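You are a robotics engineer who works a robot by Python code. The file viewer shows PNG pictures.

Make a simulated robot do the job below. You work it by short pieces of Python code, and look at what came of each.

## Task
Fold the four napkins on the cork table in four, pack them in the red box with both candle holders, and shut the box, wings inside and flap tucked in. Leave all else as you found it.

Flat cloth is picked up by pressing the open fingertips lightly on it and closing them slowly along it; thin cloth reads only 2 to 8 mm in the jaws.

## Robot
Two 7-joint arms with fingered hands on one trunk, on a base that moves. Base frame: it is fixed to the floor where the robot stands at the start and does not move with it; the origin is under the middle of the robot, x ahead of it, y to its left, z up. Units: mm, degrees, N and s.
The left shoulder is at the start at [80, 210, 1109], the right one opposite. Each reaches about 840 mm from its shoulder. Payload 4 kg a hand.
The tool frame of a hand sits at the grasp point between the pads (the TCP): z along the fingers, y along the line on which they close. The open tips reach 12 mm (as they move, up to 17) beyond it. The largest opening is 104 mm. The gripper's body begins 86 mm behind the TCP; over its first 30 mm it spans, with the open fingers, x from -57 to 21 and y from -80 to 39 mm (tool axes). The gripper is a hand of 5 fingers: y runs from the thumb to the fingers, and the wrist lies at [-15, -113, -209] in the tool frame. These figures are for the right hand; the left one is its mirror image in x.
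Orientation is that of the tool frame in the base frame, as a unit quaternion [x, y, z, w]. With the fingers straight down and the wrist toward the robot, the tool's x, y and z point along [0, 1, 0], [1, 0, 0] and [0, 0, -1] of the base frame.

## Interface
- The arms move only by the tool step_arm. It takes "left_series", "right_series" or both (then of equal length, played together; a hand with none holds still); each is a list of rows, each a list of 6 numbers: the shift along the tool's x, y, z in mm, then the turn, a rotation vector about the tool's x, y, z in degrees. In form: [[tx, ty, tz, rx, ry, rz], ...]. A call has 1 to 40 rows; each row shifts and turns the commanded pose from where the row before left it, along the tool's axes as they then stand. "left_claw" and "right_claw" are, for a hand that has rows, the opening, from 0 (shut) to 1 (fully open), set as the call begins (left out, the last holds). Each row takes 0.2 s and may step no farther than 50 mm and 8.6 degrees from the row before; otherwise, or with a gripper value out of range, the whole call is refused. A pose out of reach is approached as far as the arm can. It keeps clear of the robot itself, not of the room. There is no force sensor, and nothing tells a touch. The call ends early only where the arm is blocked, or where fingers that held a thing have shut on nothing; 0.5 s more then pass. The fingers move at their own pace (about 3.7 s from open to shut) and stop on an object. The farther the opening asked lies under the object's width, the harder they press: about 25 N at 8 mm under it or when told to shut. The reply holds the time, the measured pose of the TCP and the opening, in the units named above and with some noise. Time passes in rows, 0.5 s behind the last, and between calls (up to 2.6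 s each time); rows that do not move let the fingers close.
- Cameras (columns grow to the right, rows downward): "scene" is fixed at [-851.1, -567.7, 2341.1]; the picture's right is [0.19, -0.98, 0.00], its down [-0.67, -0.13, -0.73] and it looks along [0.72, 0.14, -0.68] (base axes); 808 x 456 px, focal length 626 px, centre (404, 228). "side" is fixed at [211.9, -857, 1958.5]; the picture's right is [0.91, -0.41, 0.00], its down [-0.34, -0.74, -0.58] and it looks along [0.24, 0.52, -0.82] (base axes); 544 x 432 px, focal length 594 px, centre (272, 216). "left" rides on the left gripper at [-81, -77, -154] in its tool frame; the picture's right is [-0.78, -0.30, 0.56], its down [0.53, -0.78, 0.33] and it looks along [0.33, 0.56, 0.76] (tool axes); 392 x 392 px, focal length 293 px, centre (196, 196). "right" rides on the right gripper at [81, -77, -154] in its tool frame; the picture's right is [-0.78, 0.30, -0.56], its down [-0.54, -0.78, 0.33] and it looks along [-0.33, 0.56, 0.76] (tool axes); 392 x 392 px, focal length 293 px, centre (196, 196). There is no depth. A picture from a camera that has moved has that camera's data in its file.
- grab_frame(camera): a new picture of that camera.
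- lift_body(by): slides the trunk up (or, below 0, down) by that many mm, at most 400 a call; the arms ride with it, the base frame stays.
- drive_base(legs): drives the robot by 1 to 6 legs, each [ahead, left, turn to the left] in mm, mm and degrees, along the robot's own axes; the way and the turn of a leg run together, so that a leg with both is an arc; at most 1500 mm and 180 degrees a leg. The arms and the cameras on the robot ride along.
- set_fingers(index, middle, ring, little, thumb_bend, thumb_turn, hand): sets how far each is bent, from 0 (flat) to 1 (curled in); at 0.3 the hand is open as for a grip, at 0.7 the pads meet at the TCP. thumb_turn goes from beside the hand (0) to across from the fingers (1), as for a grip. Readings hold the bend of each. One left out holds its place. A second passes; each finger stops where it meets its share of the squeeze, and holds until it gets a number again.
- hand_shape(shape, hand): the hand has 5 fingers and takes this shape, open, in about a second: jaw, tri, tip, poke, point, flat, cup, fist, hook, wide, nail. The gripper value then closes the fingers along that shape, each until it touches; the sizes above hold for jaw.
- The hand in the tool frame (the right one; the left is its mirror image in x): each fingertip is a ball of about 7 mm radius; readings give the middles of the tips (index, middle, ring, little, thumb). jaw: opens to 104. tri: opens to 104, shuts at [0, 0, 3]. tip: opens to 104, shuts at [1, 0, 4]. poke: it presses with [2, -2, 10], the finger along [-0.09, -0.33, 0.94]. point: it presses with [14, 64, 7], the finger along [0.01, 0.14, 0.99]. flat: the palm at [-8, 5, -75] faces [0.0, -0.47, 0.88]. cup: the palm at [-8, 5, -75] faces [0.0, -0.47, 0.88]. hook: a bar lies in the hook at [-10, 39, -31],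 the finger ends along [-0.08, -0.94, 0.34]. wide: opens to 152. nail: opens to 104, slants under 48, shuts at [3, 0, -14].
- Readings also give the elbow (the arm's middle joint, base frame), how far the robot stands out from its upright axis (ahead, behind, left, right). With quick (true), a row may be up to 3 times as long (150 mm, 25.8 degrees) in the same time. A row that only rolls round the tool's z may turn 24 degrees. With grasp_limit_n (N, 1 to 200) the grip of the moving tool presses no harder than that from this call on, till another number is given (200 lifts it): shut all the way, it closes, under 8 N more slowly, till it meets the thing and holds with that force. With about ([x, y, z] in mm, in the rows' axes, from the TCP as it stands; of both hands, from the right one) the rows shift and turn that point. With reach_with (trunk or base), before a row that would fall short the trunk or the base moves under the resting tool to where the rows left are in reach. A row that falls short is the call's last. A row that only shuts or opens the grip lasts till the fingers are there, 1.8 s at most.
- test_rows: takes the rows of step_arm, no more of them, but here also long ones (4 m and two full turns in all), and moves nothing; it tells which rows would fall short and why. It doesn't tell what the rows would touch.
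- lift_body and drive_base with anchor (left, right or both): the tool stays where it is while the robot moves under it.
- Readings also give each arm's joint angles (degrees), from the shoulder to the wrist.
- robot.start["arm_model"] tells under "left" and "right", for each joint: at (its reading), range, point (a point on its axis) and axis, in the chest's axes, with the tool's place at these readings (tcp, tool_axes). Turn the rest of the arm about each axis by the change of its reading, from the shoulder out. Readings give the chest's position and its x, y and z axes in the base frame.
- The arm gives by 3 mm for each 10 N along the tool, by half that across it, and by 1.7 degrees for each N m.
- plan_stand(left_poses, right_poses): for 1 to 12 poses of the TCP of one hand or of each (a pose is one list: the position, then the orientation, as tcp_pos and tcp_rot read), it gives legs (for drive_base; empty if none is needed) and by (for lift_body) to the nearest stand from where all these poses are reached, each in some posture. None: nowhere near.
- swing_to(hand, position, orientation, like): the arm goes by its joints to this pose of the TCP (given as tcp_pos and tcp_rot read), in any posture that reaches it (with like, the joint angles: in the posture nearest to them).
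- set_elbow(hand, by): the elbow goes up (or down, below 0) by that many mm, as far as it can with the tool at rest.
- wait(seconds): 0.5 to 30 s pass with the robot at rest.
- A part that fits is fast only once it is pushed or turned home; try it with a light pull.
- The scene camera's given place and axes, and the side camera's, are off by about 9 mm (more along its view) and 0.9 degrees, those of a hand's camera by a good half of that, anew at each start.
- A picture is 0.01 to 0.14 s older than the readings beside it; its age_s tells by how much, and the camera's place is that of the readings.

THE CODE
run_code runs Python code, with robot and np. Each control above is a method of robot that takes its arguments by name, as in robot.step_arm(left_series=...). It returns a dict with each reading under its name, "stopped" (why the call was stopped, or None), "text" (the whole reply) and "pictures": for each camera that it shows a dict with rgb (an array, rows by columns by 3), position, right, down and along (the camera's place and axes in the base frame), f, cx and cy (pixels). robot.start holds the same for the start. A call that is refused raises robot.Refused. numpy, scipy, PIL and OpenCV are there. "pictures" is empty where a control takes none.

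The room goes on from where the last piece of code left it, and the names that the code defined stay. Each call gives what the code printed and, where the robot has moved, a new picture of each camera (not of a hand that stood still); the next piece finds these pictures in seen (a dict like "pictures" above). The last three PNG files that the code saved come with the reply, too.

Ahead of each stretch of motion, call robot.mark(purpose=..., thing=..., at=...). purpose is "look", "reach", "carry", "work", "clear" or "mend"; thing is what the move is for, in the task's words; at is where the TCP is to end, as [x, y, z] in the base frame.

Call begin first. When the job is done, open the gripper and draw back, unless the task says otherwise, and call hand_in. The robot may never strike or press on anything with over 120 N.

Request:
begin()

```text
The code runs in /workdir/runs/start0.
clock: 0.0
left_tcp_pos: [548.6, -42.1, 1041.5]
left_tcp_rot: [0.707, 0.707, 0.0, -0.001]
left_grip_width: 103.7
left_shape: jaw
left_bend: [0.3, 0.3, 0.3, 0.3, 0.3, 0.97]
left_fingertips: [[-5.3, 57.7, 3.6], [11.2, 58.9, 3.9], [28.3, 60.1, 0.1], [42.9, 56.7, -18.5], [0.2, -59.0, 1.9]]
left_joint angles: [-57.2, 78.4, 38.0, 76.2, -57.9, -97.6, 0.1]
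left_elbow: [227.0, -41.0, 1034.0]
right_tcp_pos: [366.9, -440.0, 967.6]
right_tcp_rot: [0.706, 0.708, -0.002, 0.001]
right_grip_width: 103.7
right_shape: jaw
right_bend: [0.3, 0.3, 0.3, 0.3, 0.3, 0.97]
right_fingertips: [[5.8, 58.1, 2.9], [-10.9, 58.8, 4.3], [-28.3, 59.1, 0.3], [-42.3, 57.5, -18.8], [-0.2, -58.8, 1.4]]
right_joint angles: [93.2, 61.7, -47.3, 111.5, 71.6, -99.9, -1.3]
right_elbow: [51.0, -467.0, 955.0]
trunk travel left (down, up): [-484.0, 356.0]
robot x, y, heading: [-2.3, -2.1, 0.3]
stands out: [620.0, 270.0, 300.0, 540.0]
chest position: [2.2, -2.2, 1109.4]
chest axes: [[1.0, 0.0, -0.002], [0.0, 1.0, 0.002], [0.002, -0.002, 1.0]]
at 0 s; pictures: scene, right, left, side
```

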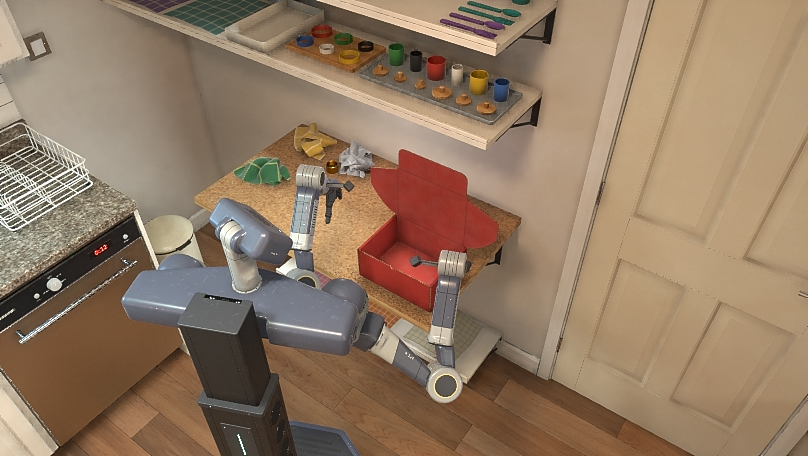

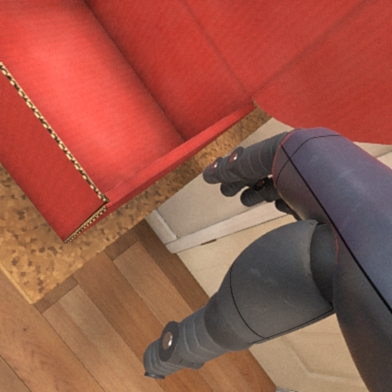

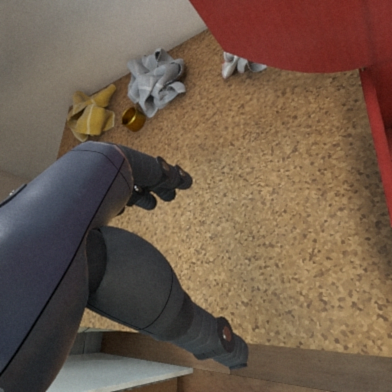

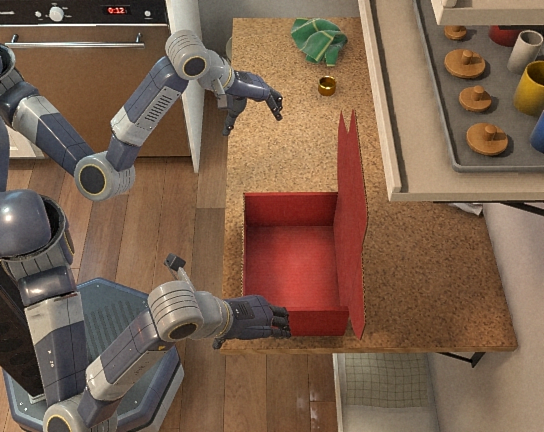

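```python
import numpy as np, cv2, os
from PIL import Image
S=robot.start
print(S.keys())
for k,p in S['pictures'].items():
    print(k,{a:(b if a!='rgb' else b.shape) for a,b in p.items()})
print(S['arm_model'])
def save(rgb,name,box=None,sc=3):
    im=Image.fromarray(rgb)
    if box: im=im.crop(box)
    im=im.resize((int(im.width*sc),int(im.height*sc)),Image.LANCZOS)
    im.save(name)
P0=S['pictures']
save(P0['scene']['rgb'],'a.png',(180,100,540,330),4)
save(P0['side']['rgb'],'b.png',(200,0,544,380),3.5)
save(P0['left']['rgb'],'c.png',None,3)
print(os.getcwd(),os.listdir('.'))
```

```text
dict_keys(['stopped', 'text', 'clock', 'left_tcp_pos', 'left_tcp_rot', 'left_grip_width', 'left_shape', 'left_bend', 'left_fingertips', 'left_joint angles', 'left_elbow', 'right_tcp_pos', 'right_tcp_rot', 'right_grip_width', 'right_shape', 'right_bend', 'right_fingertips', 'right_joint angles', 'right_elbow', 'trunk travel left (down, up)', 'robot x, y, heading', 'stands out', 'chest position', 'chest axes', 'pictures', 'arm_model'])
scene {'position': array([-851.1, -567.7, 2341.1]), 'right': array([ 0.1902, -0.9818,  0.    ]), 'down': array([-0.6675, -0.1293, -0.7333]), 'along': array([ 0.7199,  0.1394, -0.6799]), 'f': 626.4, 'cx': 404.0, 'cy': 228.0, 'age_s': 0.099, 'rgb': (456, 808, 3)}
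right {'position': array([ 289.7, -360.2, 1122.8]), 'right': array([ 0.3002, -0.7718,  0.5606]), 'down': array([-0.7756, -0.5396, -0.3275]), 'along': array([ 0.5552, -0.3365, -0.7606]), 'f': 293.4, 'cx': 196.0, 'cy': 196.0, 'age_s': 0.039, 'rgb': (392, 392, 3)}
left {'position': array([ 471.3, -124. , 1196.2]), 'right': array([-0.2977, -0.7756, -0.5565]), 'down': array([-0.7771,  0.5355, -0.3305]), 'along': array([ 0.5544,  0.3341, -0.7622]), 'f': 293.4, 'cx': 196.0, 'cy': 196.0, 'age_s': 0.05, 'rgb': (392, 392, 3)}
side {'position': array([ 211.9, -857. , 1958.5]), 'right': array([ 0.9105, -0.4134,  0.    ]), 'down': array([-0.338 , -0.7443, -0.576 ]), 'along': array([ 0.2382,  0.5245, -0.8174]), 'f': 593.5, 'cx': 272.0, 'cy': 216.0, 'age_s': 0.077, 'rgb': (432, 544, 3)}
{'left': {'at': [-57.25, 78.4, 37.96, 76.25, -57.88, -97.62, 0.15], 'range': [[-107.0, 107.0], [-66.0, 124.0], [-147.0, 147.0], [2.0, 147.0], [-164.0, 164.0], [-115.0, 115.0], [-172.0, 172.0]], 'point': [[77.7, 212.4, 69.8], [77.8, 212.2, -0.2], [125.5, 138.0, -18.0], [224.9, -39.1, -75.1], [285.6, -22.2, 0.0], [430.6, -22.3, 143.5], [472.8, -22.5, 87.7]], 'axis': [[-0.002, 0.002, 1.0], [-0.841, -0.541, -0.0006], [-0.5304, 0.8242, 0.1983], [-0.5973, -0.5294, 0.6024], [-0.7104, 0.0006, -0.7038], [-0.0024, -1.0, 0.0015], [-0.6035, 0.0026, 0.7974]], 'slides': [False, False, False, False, False, False, False], 'tcp': [544.4, -38.0, -65.4], 'tool_axes': [[0.0003, 1.0, -0.0031], [1.0, -0.0003, 0.002], [0.002, -0.0031, -1.0]]}, 'right': {'at': [93.24, 61.72, -47.27, 111.5, 71.63, -99.86, -1.34], 'range': [[-107.0, 107.0], [-66.0, 124.0], [-147.0, 147.0], [2.0, 147.0], [-164.0, 164.0], [-115.0, 115.0], [-172.0, 172.0]], 'point': [[77.7, -207.6, 70.7], [77.8, -207.8, 0.7], [73.4, -287.0, -41.8], [48.9, -464.6, -153.0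], [110.0, -446.9, -78.4], [249.2, -449.7, 70.7], [291.5, -450.0, 14.9]], 'axis': [[0.002, -0.002, -1.0], [-0.9984, 0.0565, -0.0021], [-0.0488, -0.8801, -0.4722], [-0.6984, -0.3079, 0.6461], [0.6823, -0.0136, 0.731], [-0.0148, -0.9999, -0.0048], [0.6033, -0.0051, -0.7975]], 'slides': [False, False, False, False, False, False, False], 'tcp': [363.0, -436.2, -138.4], 'tool_axes': [[-0.0038, 0.9999, -0.0093], [1.0, 0.0039, 0.0018], [0.0019, -0.0093, -1.0]]}}
/workdir/runs/start0 ['now.json', '.link', '.new', 'a.png', '.mark', 'c.png', '.shown', 'printed.txt', 'pics', 'b.png']
at 0 s; pictures: a.png, b.png, c.png
```

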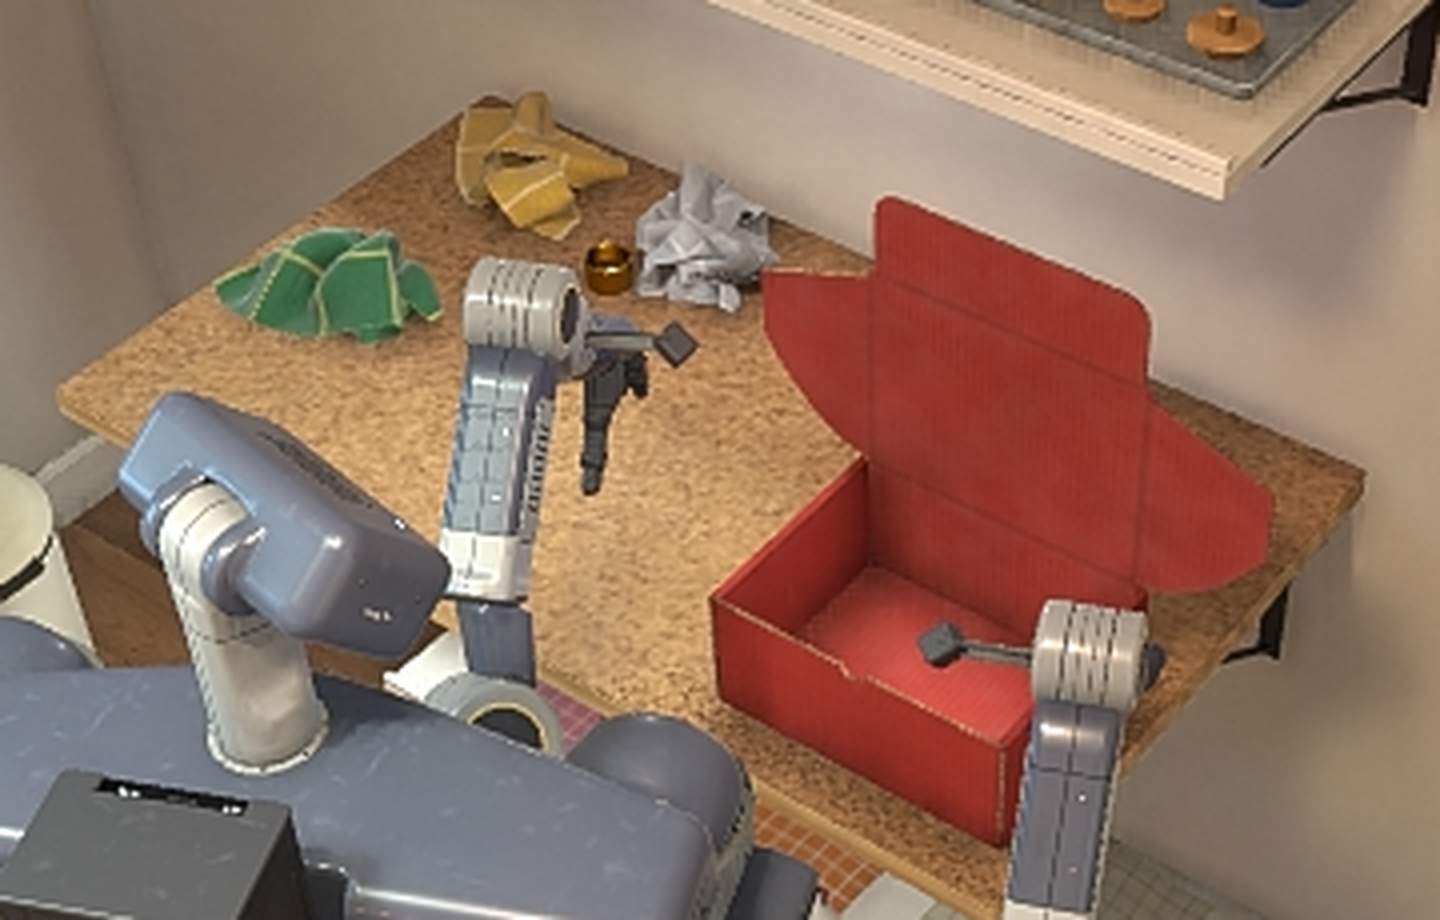

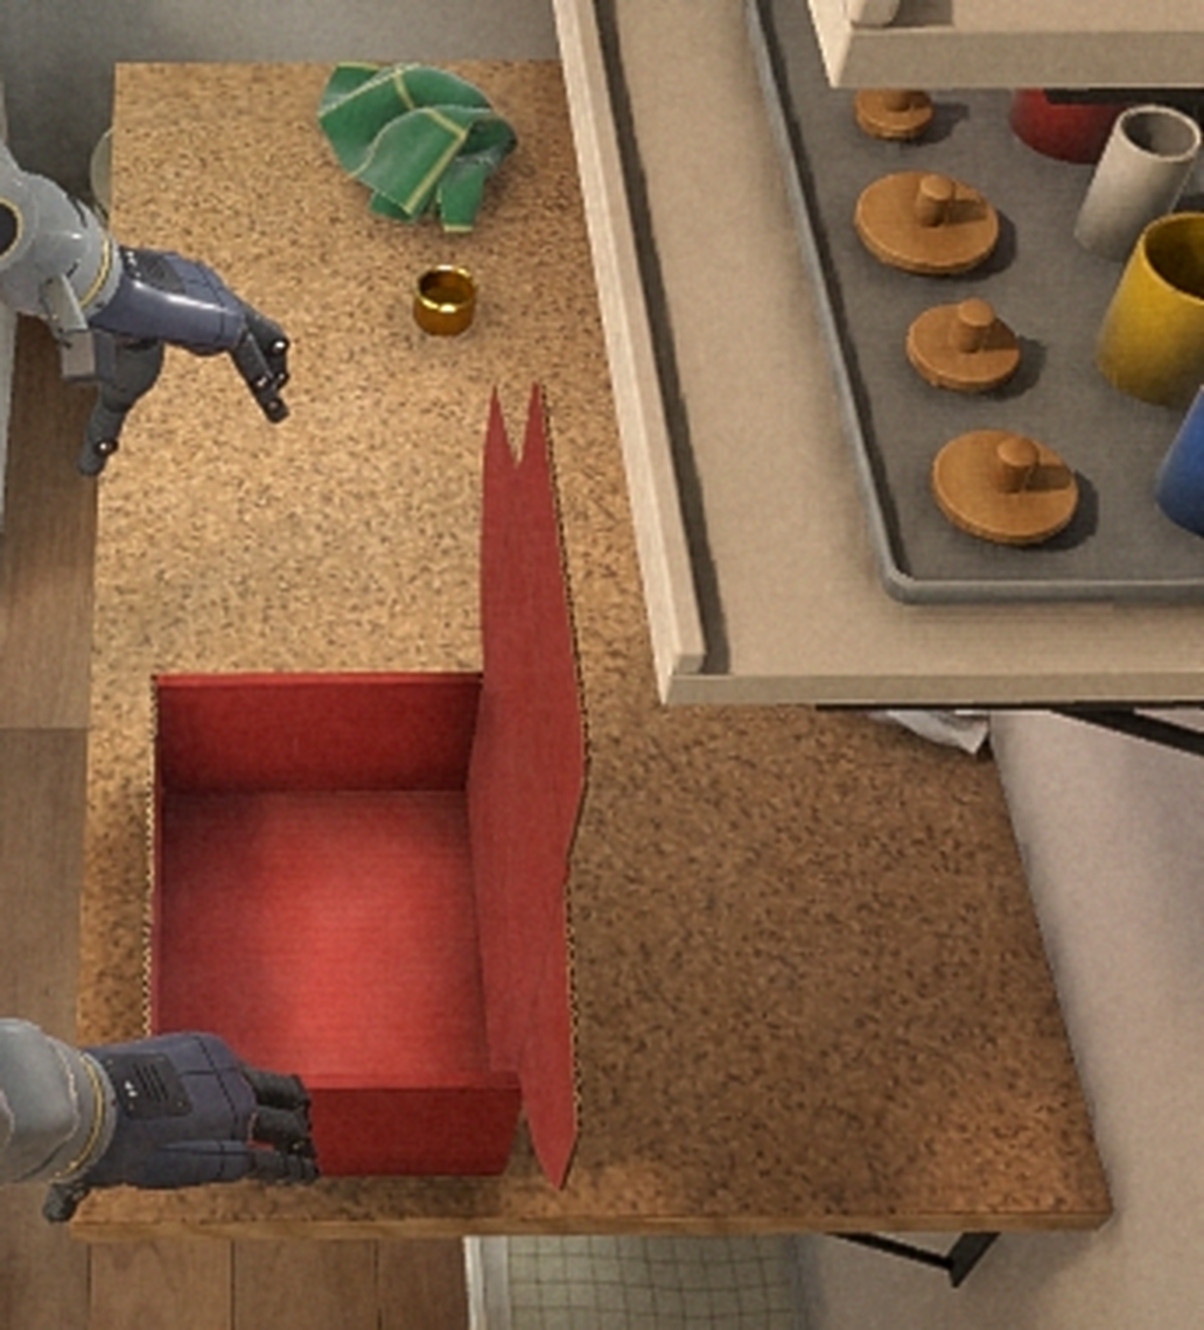

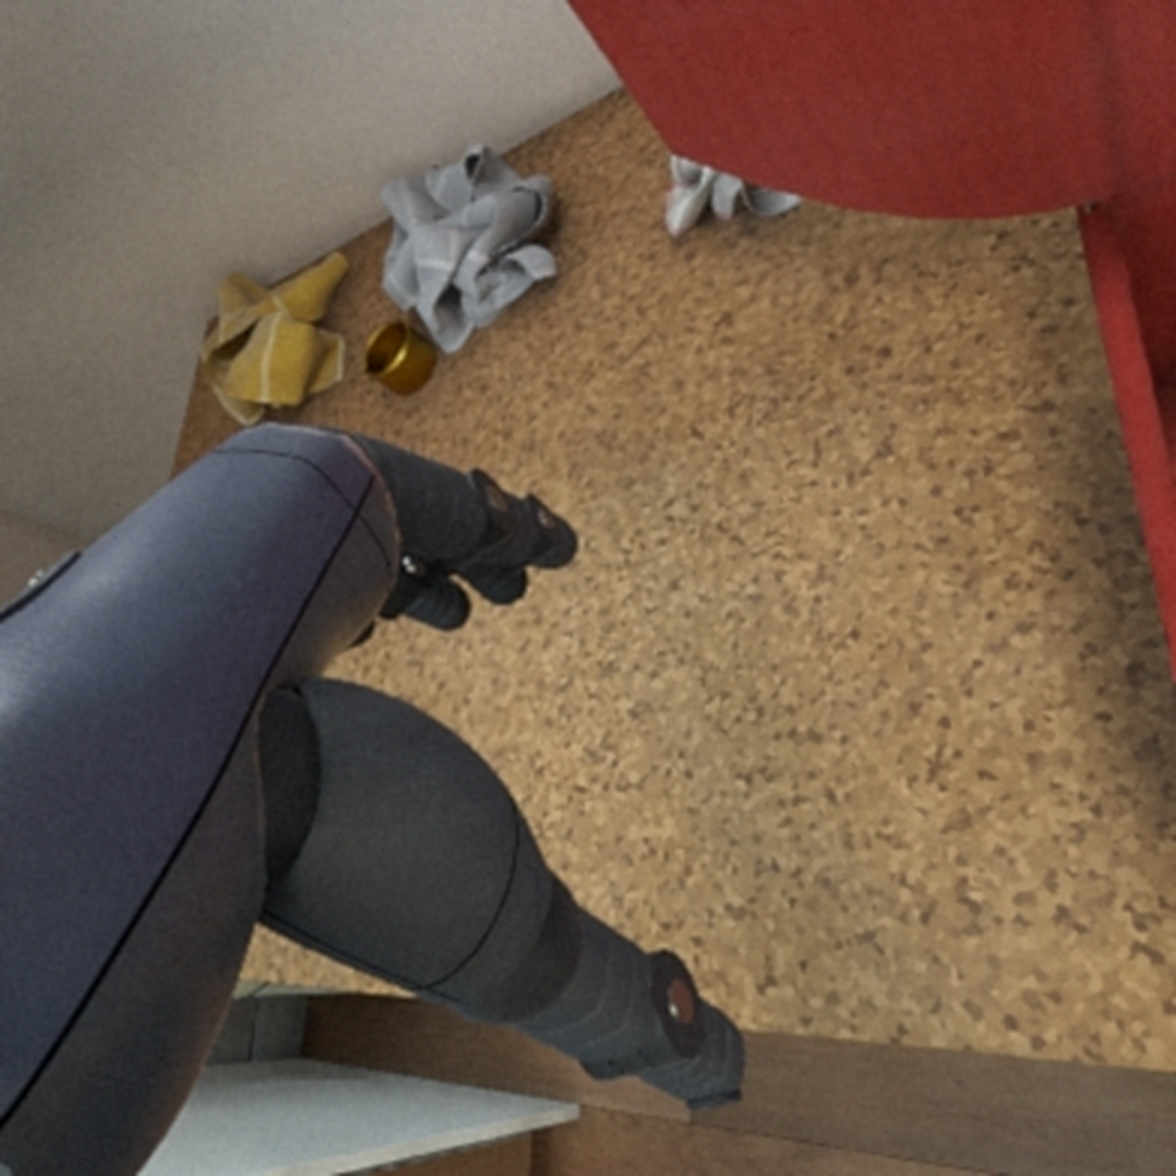

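```python
def ray(p,u,v):
    d=np.array(p['along'])+np.array(p['right'])*(u-p['cx'])/p['f']+np.array(p['down'])*(v-p['cy'])/p['f']
    return np.array(p['position'],float),d/np.linalg.norm(d)
def tri(*obs):
    A=np.zeros((3,3));b=np.zeros(3);rs=[]
    for p,u,v in obs:
        o,d=ray(p,u,v);M=np.eye(3)-np.outer(d,d);A+=M;b+=M@o;rs.append((o,M))
    x=np.linalg.solve(A,b)
    return x.round(1),[round(float(np.linalg.norm(M@(x-o))),1) for o,M in rs]
def onz(p,u,v,z):
    o,d=ray(p,u,v);return (o+d*(z-o[2])/d[2]).round(1)
def proj(p,X):
    X=np.array(X,float)-p['position'];z=X@p['along']
    return np.stack([p['cx']+p['f']*(X@p['right'])/z,p['cy']+p['f']*(X@p['down'])/z],-1)
sc=lambda u,v:(P0['scene'],180+u/4,100+v/4)
sd=lambda u,v:(P0['side'],200+u/3.5,v/3.5)
lf=lambda u,v:(P0['left'],u/3,v/3)
print('FL',tri(sc(60,387),sd(116,64)))
print('BR',tri(sc(1365,472),sd(1111,1208)))
print('box top FL',tri(sc(712,598),sd(155,675)))
print('box top BL',tri(sc(866,458),sd(482,673),lf(1080,208)))
print('box floor BL',tri(sc(872,566),sd(468,790)))
print('box top BR',tri(sc(1143,592),sd(520,1085)))
print('wing tip L',tri(sc(765,270),sd(495,385)))
print('holder',tri(sc(608,268),lf(402,358)))
print('green',tri(sc(330,290),sd(420,140)))
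```

```text
FL (array([706. , 501.6, 892.2]), [2.9, 2.9])
BR (array([ 815.8, -650.6,  895.2]), [10.7, 10.7])
box top FL (array([ 462.9, -166.1,  990.7]), [5.8, 5.8])
box top BL (array([ 662.7, -225.3,  956.8]), [24.0, 11.1, 15.3])
box floor BL (array([ 632.7, -254.6,  882.2]), [8.3, 8.3])
box top BR (array([ 529.2, -488.4,  993.4]), [6.7, 6.7])
wing tip L (array([ 670.4, -167.5, 1146.7]), [2.1, 2.1])
holder (array([973.2,  79.8, 869.9]), [17.0, 17.0])
green (array([889.6, 314.3, 890.6]), [3.2, 3.2])
at 0 s; pictures: none, as the robot has not moved
```

```python
save(P0['scene']['rgb'],'a.png',None,2.2)
save(P0['side']['rgb'],'b.png',None,3)
save(P0['right']['rgb'],'c.png',None,3)
print(os.listdir('pics'))
print(open('now.json').read()[:1500])
```

```text
['001_scene.png', '001_right.png', '000_scene.png', '000_left.json', '001_right.json', '000_left.png', '000_scene.json', '001_side.png', '001_side.json', '000_right.png', '001_left.png', '001_left.json', '000_side.json', '001_scene.json', '000_right.json', '000_side.png']
{"scene": "pics/001_scene", "right": "pics/001_right", "left": "pics/001_left", "side": "pics/001_side"}
at 0 s; pictures: a.png, b.png, c.png
```

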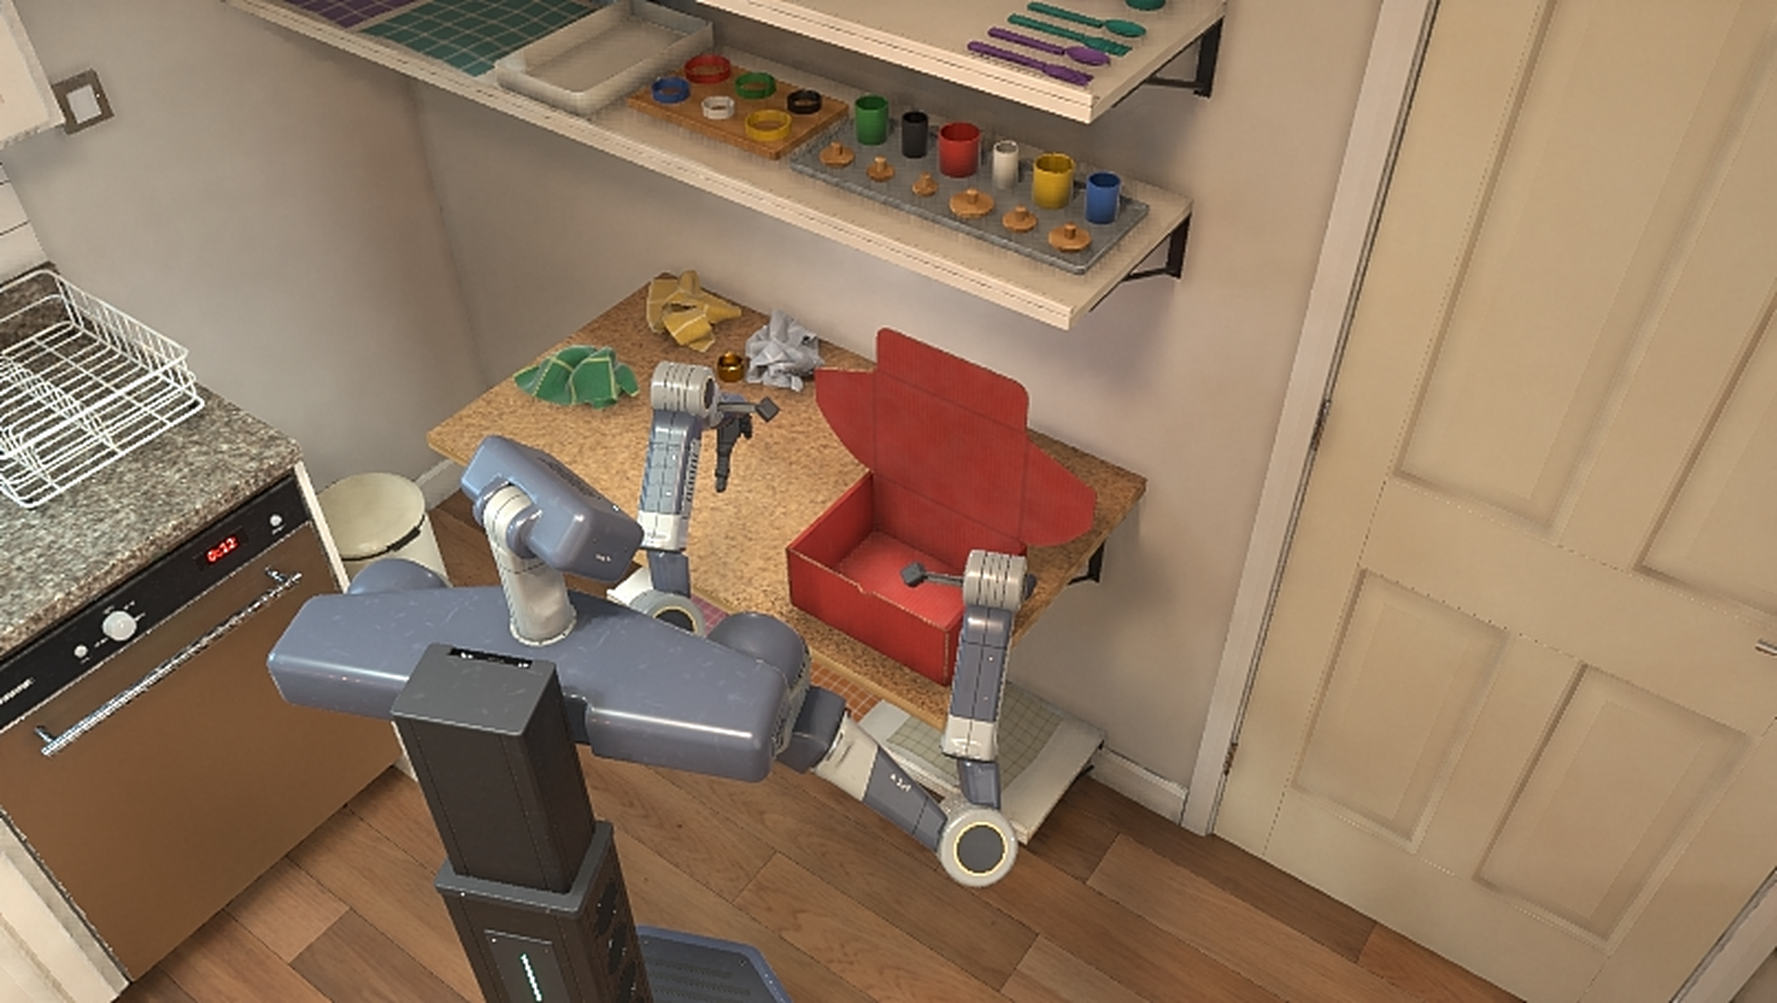

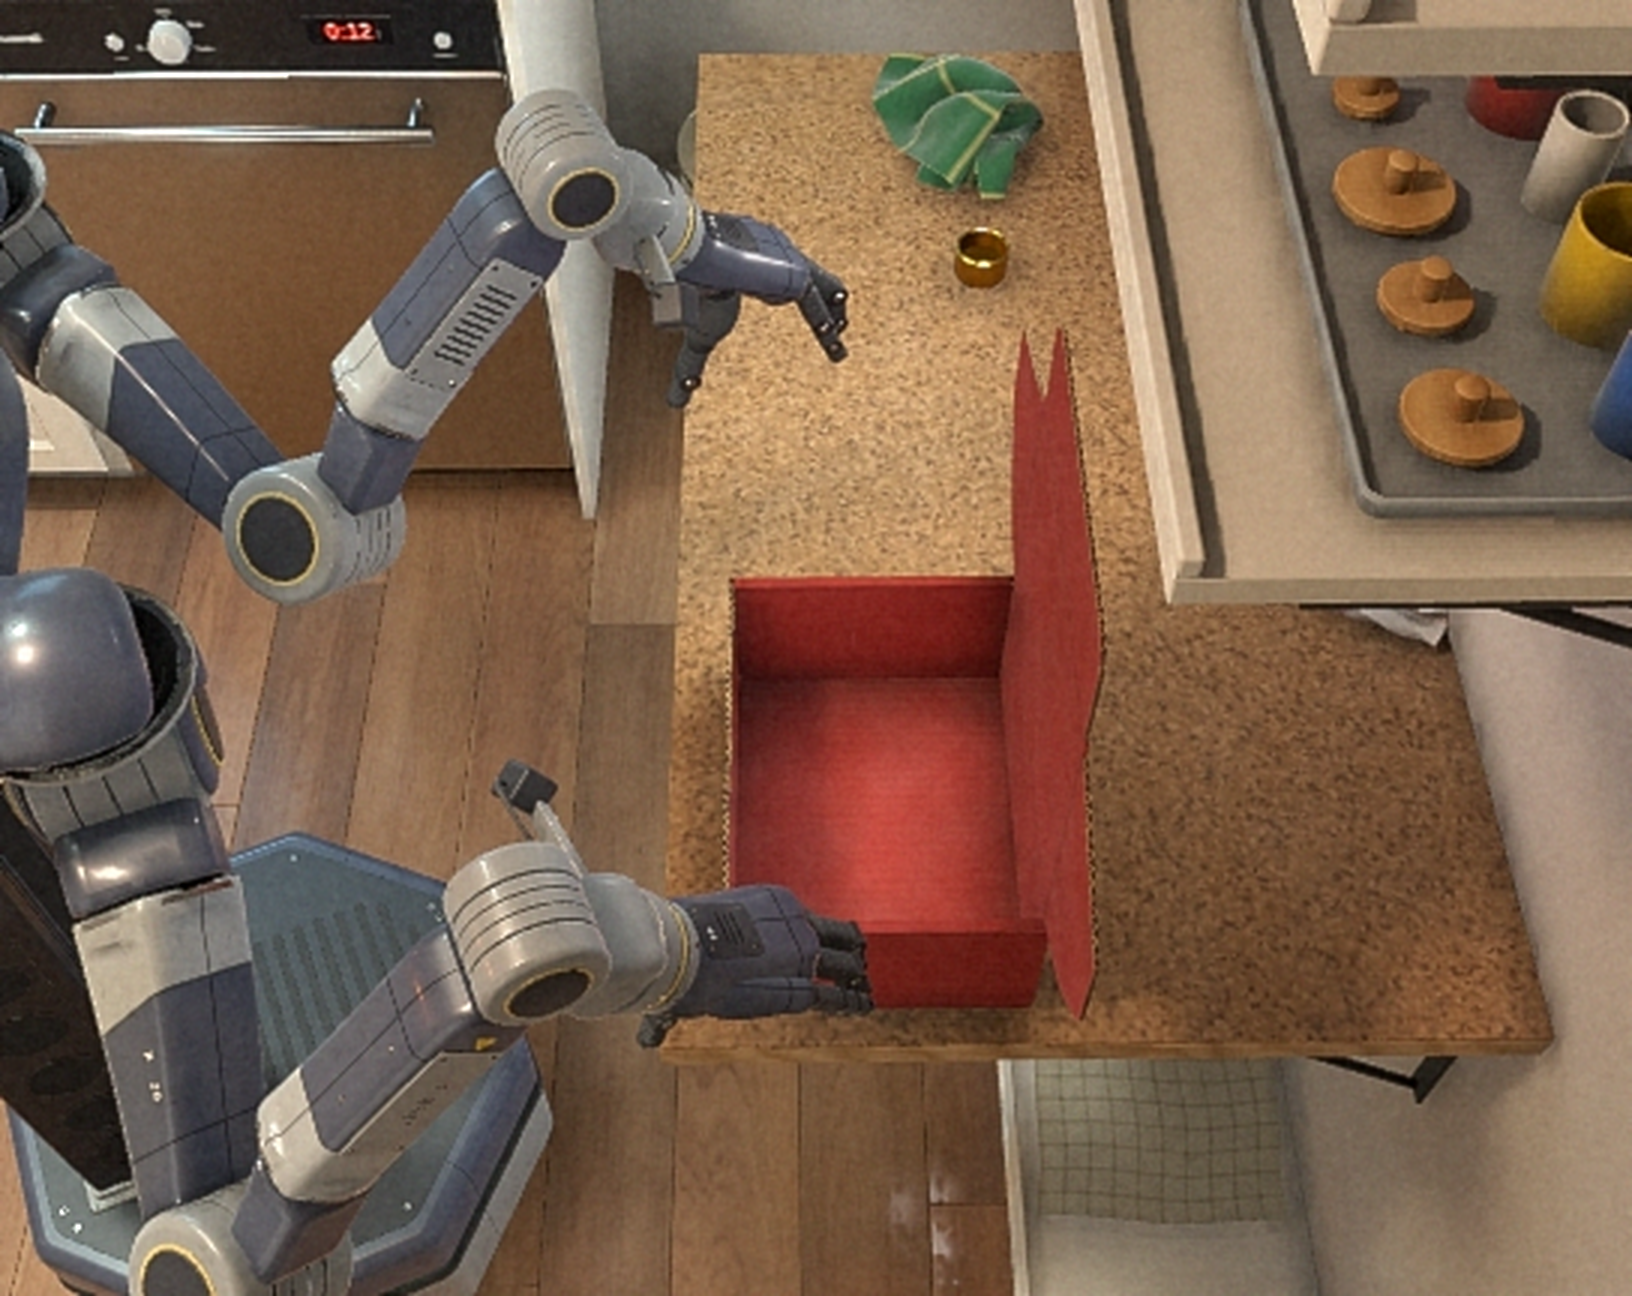

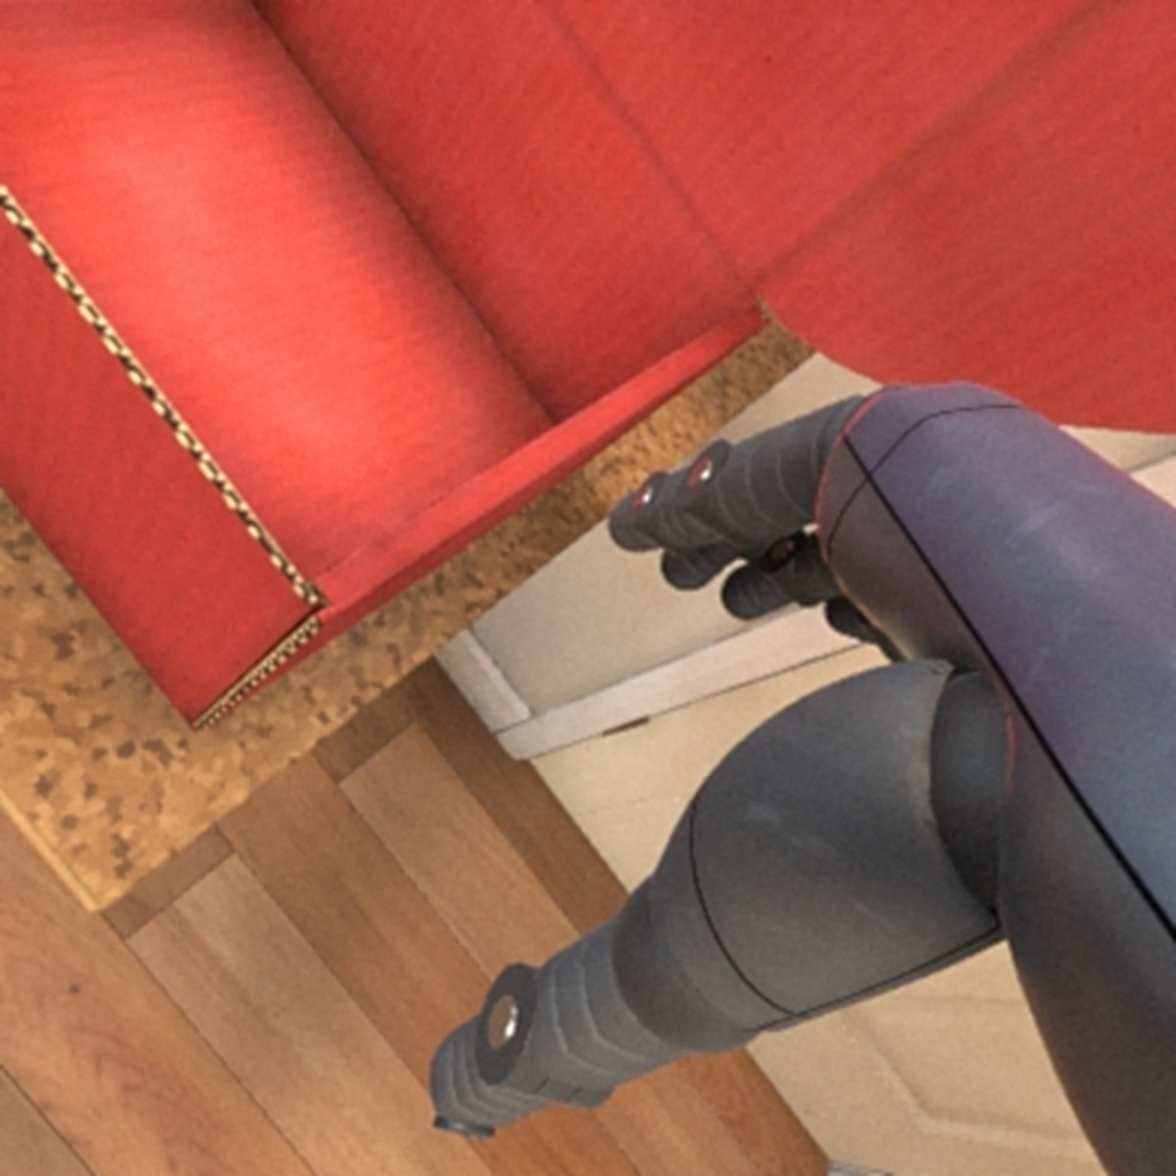

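```python
from scipy.spatial.transform import Rotation as Rot
from PIL import ImageDraw
def crop(p,box,sc,pts=None,grid=10,lines=None,rgb=None):
    rgb=p['rgb'] if rgb is None else rgb
    im=Image.fromarray(rgb).crop(box); im=im.resize((int(im.width*sc),int(im.height*sc)),Image.BICUBIC)
    d=ImageDraw.Draw(im)
    if grid:
        for x in range((box[0]//grid+1)*grid,box[2],grid):
            d.line([((x-box[0])*sc,0),((x-box[0])*sc,8)],fill=(0,255,255)); d.text(((x-box[0])*sc-8,9),str(x),fill=(0,255,255))
        for y in range((box[1]//grid+1)*grid,box[3],grid):
            d.line([(0,(y-box[1])*sc),(8,(y-box[1])*sc)],fill=(0,255,255)); d.text((10,(y-box[1])*sc-5),str(y),fill=(0,255,255))
    if pts is not None:
        for X in pts:
            u,v=proj(p,X);u=(u-box[0])*sc;v=(v-box[1])*sc
            d.ellipse([u-3,v-3,u+3,v+3],outline=(0,255,0))
    if lines is not None:
        for L in lines:
            q=(proj(p,np.array(L))-np.array(box[:2]))*sc
            d.line([tuple(a) for a in q],fill=(0,255,0))
    return im
def tips(r,h):
    R=Rot.from_quat(r[h+'_tcp_rot']);return R.apply(np.array(r[h+'_fingertips']))+np.array(r[h+'_tcp_pos'])
def tile(ims,name,cols=None):
    cols=cols or len(ims);rows=(len(ims)+cols-1)//cols
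    w=max(i.width for i in ims);h=max(i.height for i in ims)
    o=Image.new('RGB',(w*cols,h*rows))
    for k,i in enumerate(ims):o.paste(i,((k%cols)*w,(k//cols)*h))
    o.save(name)
T=list(tips(S,'left'))+list(tips(S,'right'))+[P0['left']['position'],P0['right']['position']]
tile([crop(P0['side'],(205,80,295,145),8,T),crop(P0['side'],(205,290,295,355),8,T),crop(P0['scene'],(300,170,390,235),8,T),crop(P0['scene'],(395,240,485,305),8,T)],'a.png',2)
tile([crop(P0['left'],(100,130,280,392),4,T,20),crop(P0['right'],(120,130,300,392),4,T,20)],'b.png')
```

```text
code2:15: RuntimeWarning: invalid value encountered in scalar divide
  return np.stack([p['cx']+p['f']*(X@p['right'])/z,p['cy']+p['f']*(X@p['down'])/z],-1)
at 0 s; pictures: a.png, b.png
```

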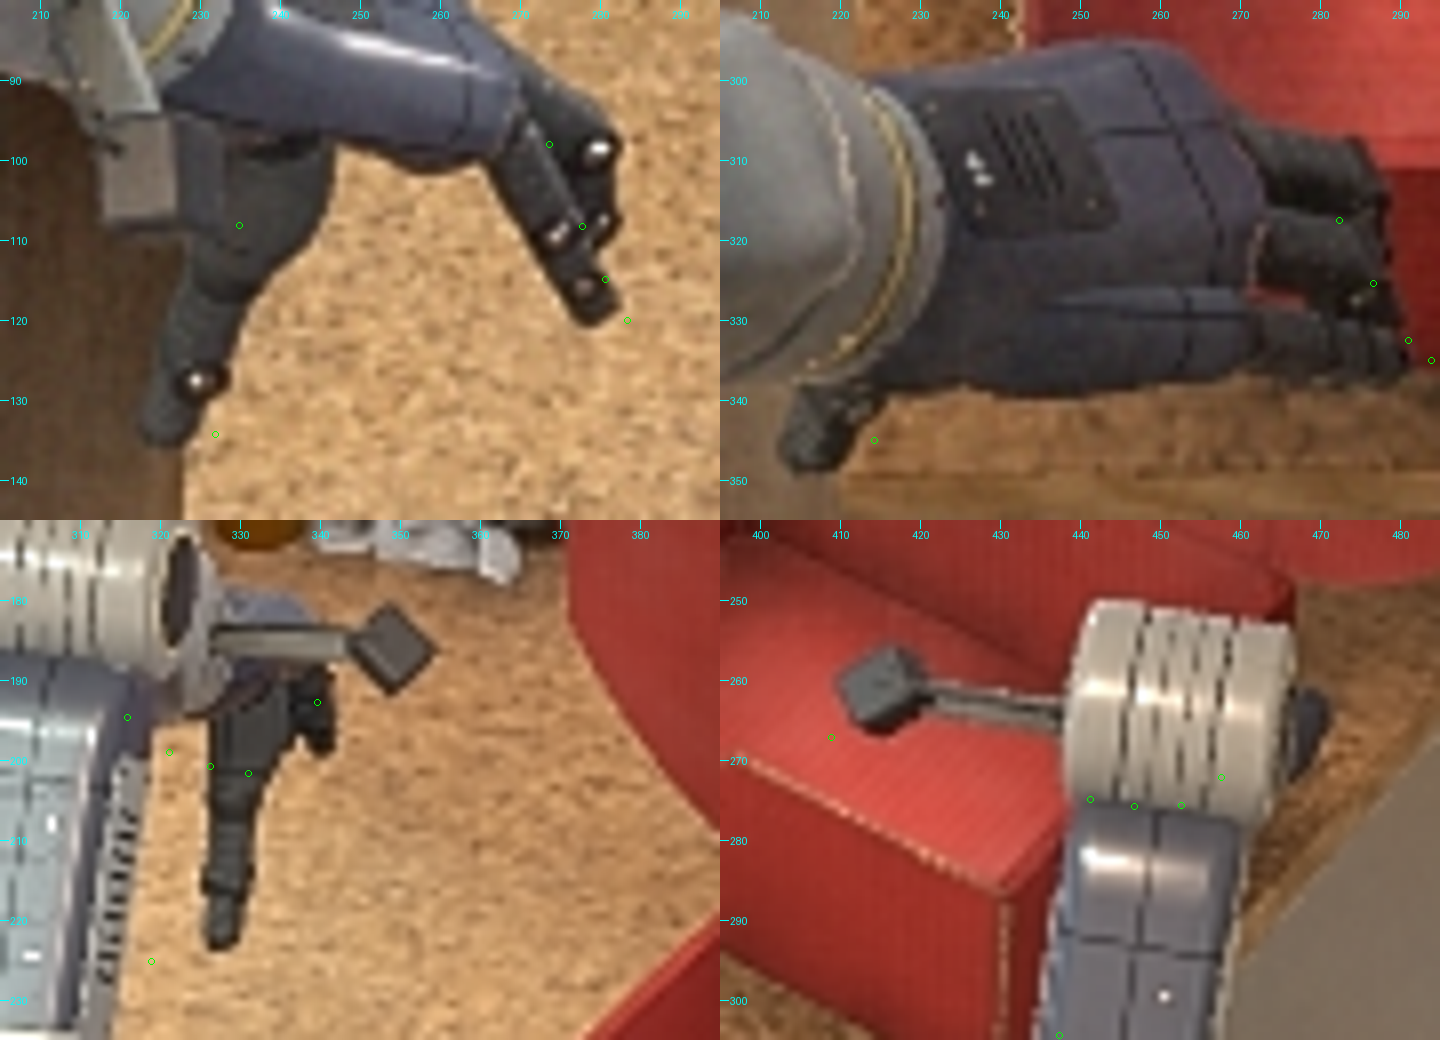

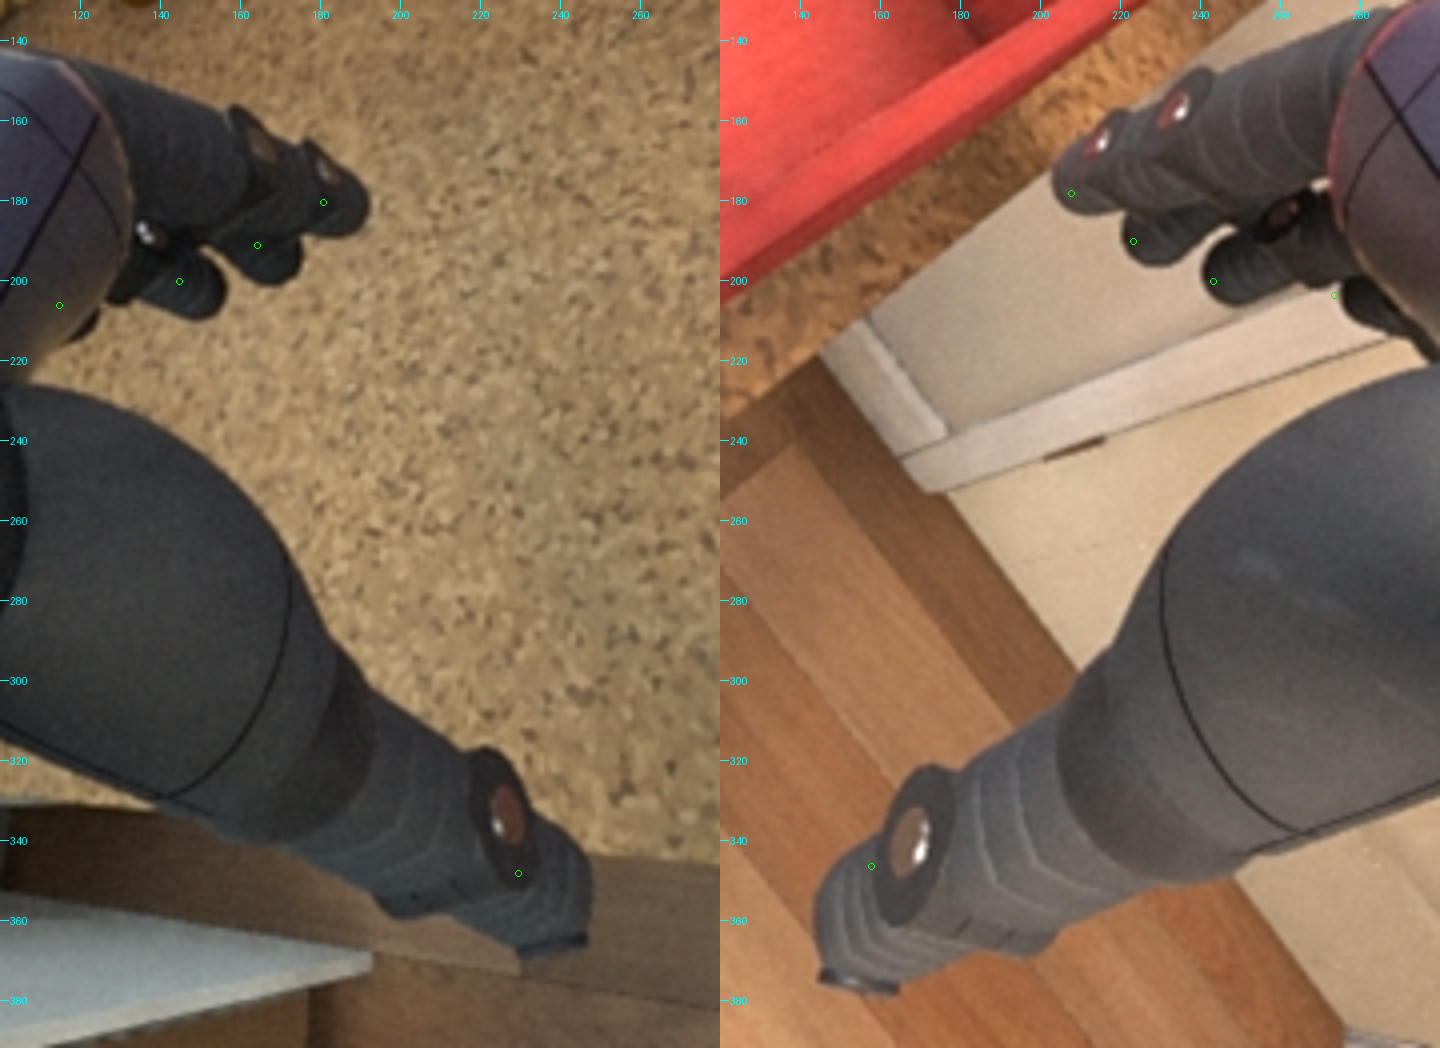

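```python
def around(p,u,v,r=20,s=9,pts=None):
    u=int(u);v=int(v)
    return crop(p,(u-r,v-r,u+r,v+r),s,pts,10)
A=P0['scene'];B=P0['side'];L=P0['left'];R_=P0['right']
tile([around(A,195,198),around(A,302,125),around(A,521,218),around(A,358,249),around(A,360,274),around(A,430,286),around(A,431,310),around(A,396,214),around(A,398,241),around(A,466,248),around(A,371,168),around(A,497,226)],'a.png',4)
tile([around(B,233,20),around(B,517,345),around(B,221,349),around(B,244,193),around(B,338,192),around(B,334,226),around(B,348,310),around(B,344,335),around(B,345,115),around(B,360,335),around(B,246,226),around(B,390,198)],'b.png',4)
tile([around(R_,32,303),around(R_,65,241),around(R_,108,203),around(R_,254,103),around(R_,186,140),around(L,360,69),around(L,70,108),around(L,224,51),around(L,133,119),around(A,332,167),around(B,327,86),around(A,486,147)],'c.png',4)
```

```text
at 0 s; pictures: a.png, b.png, c.png
```

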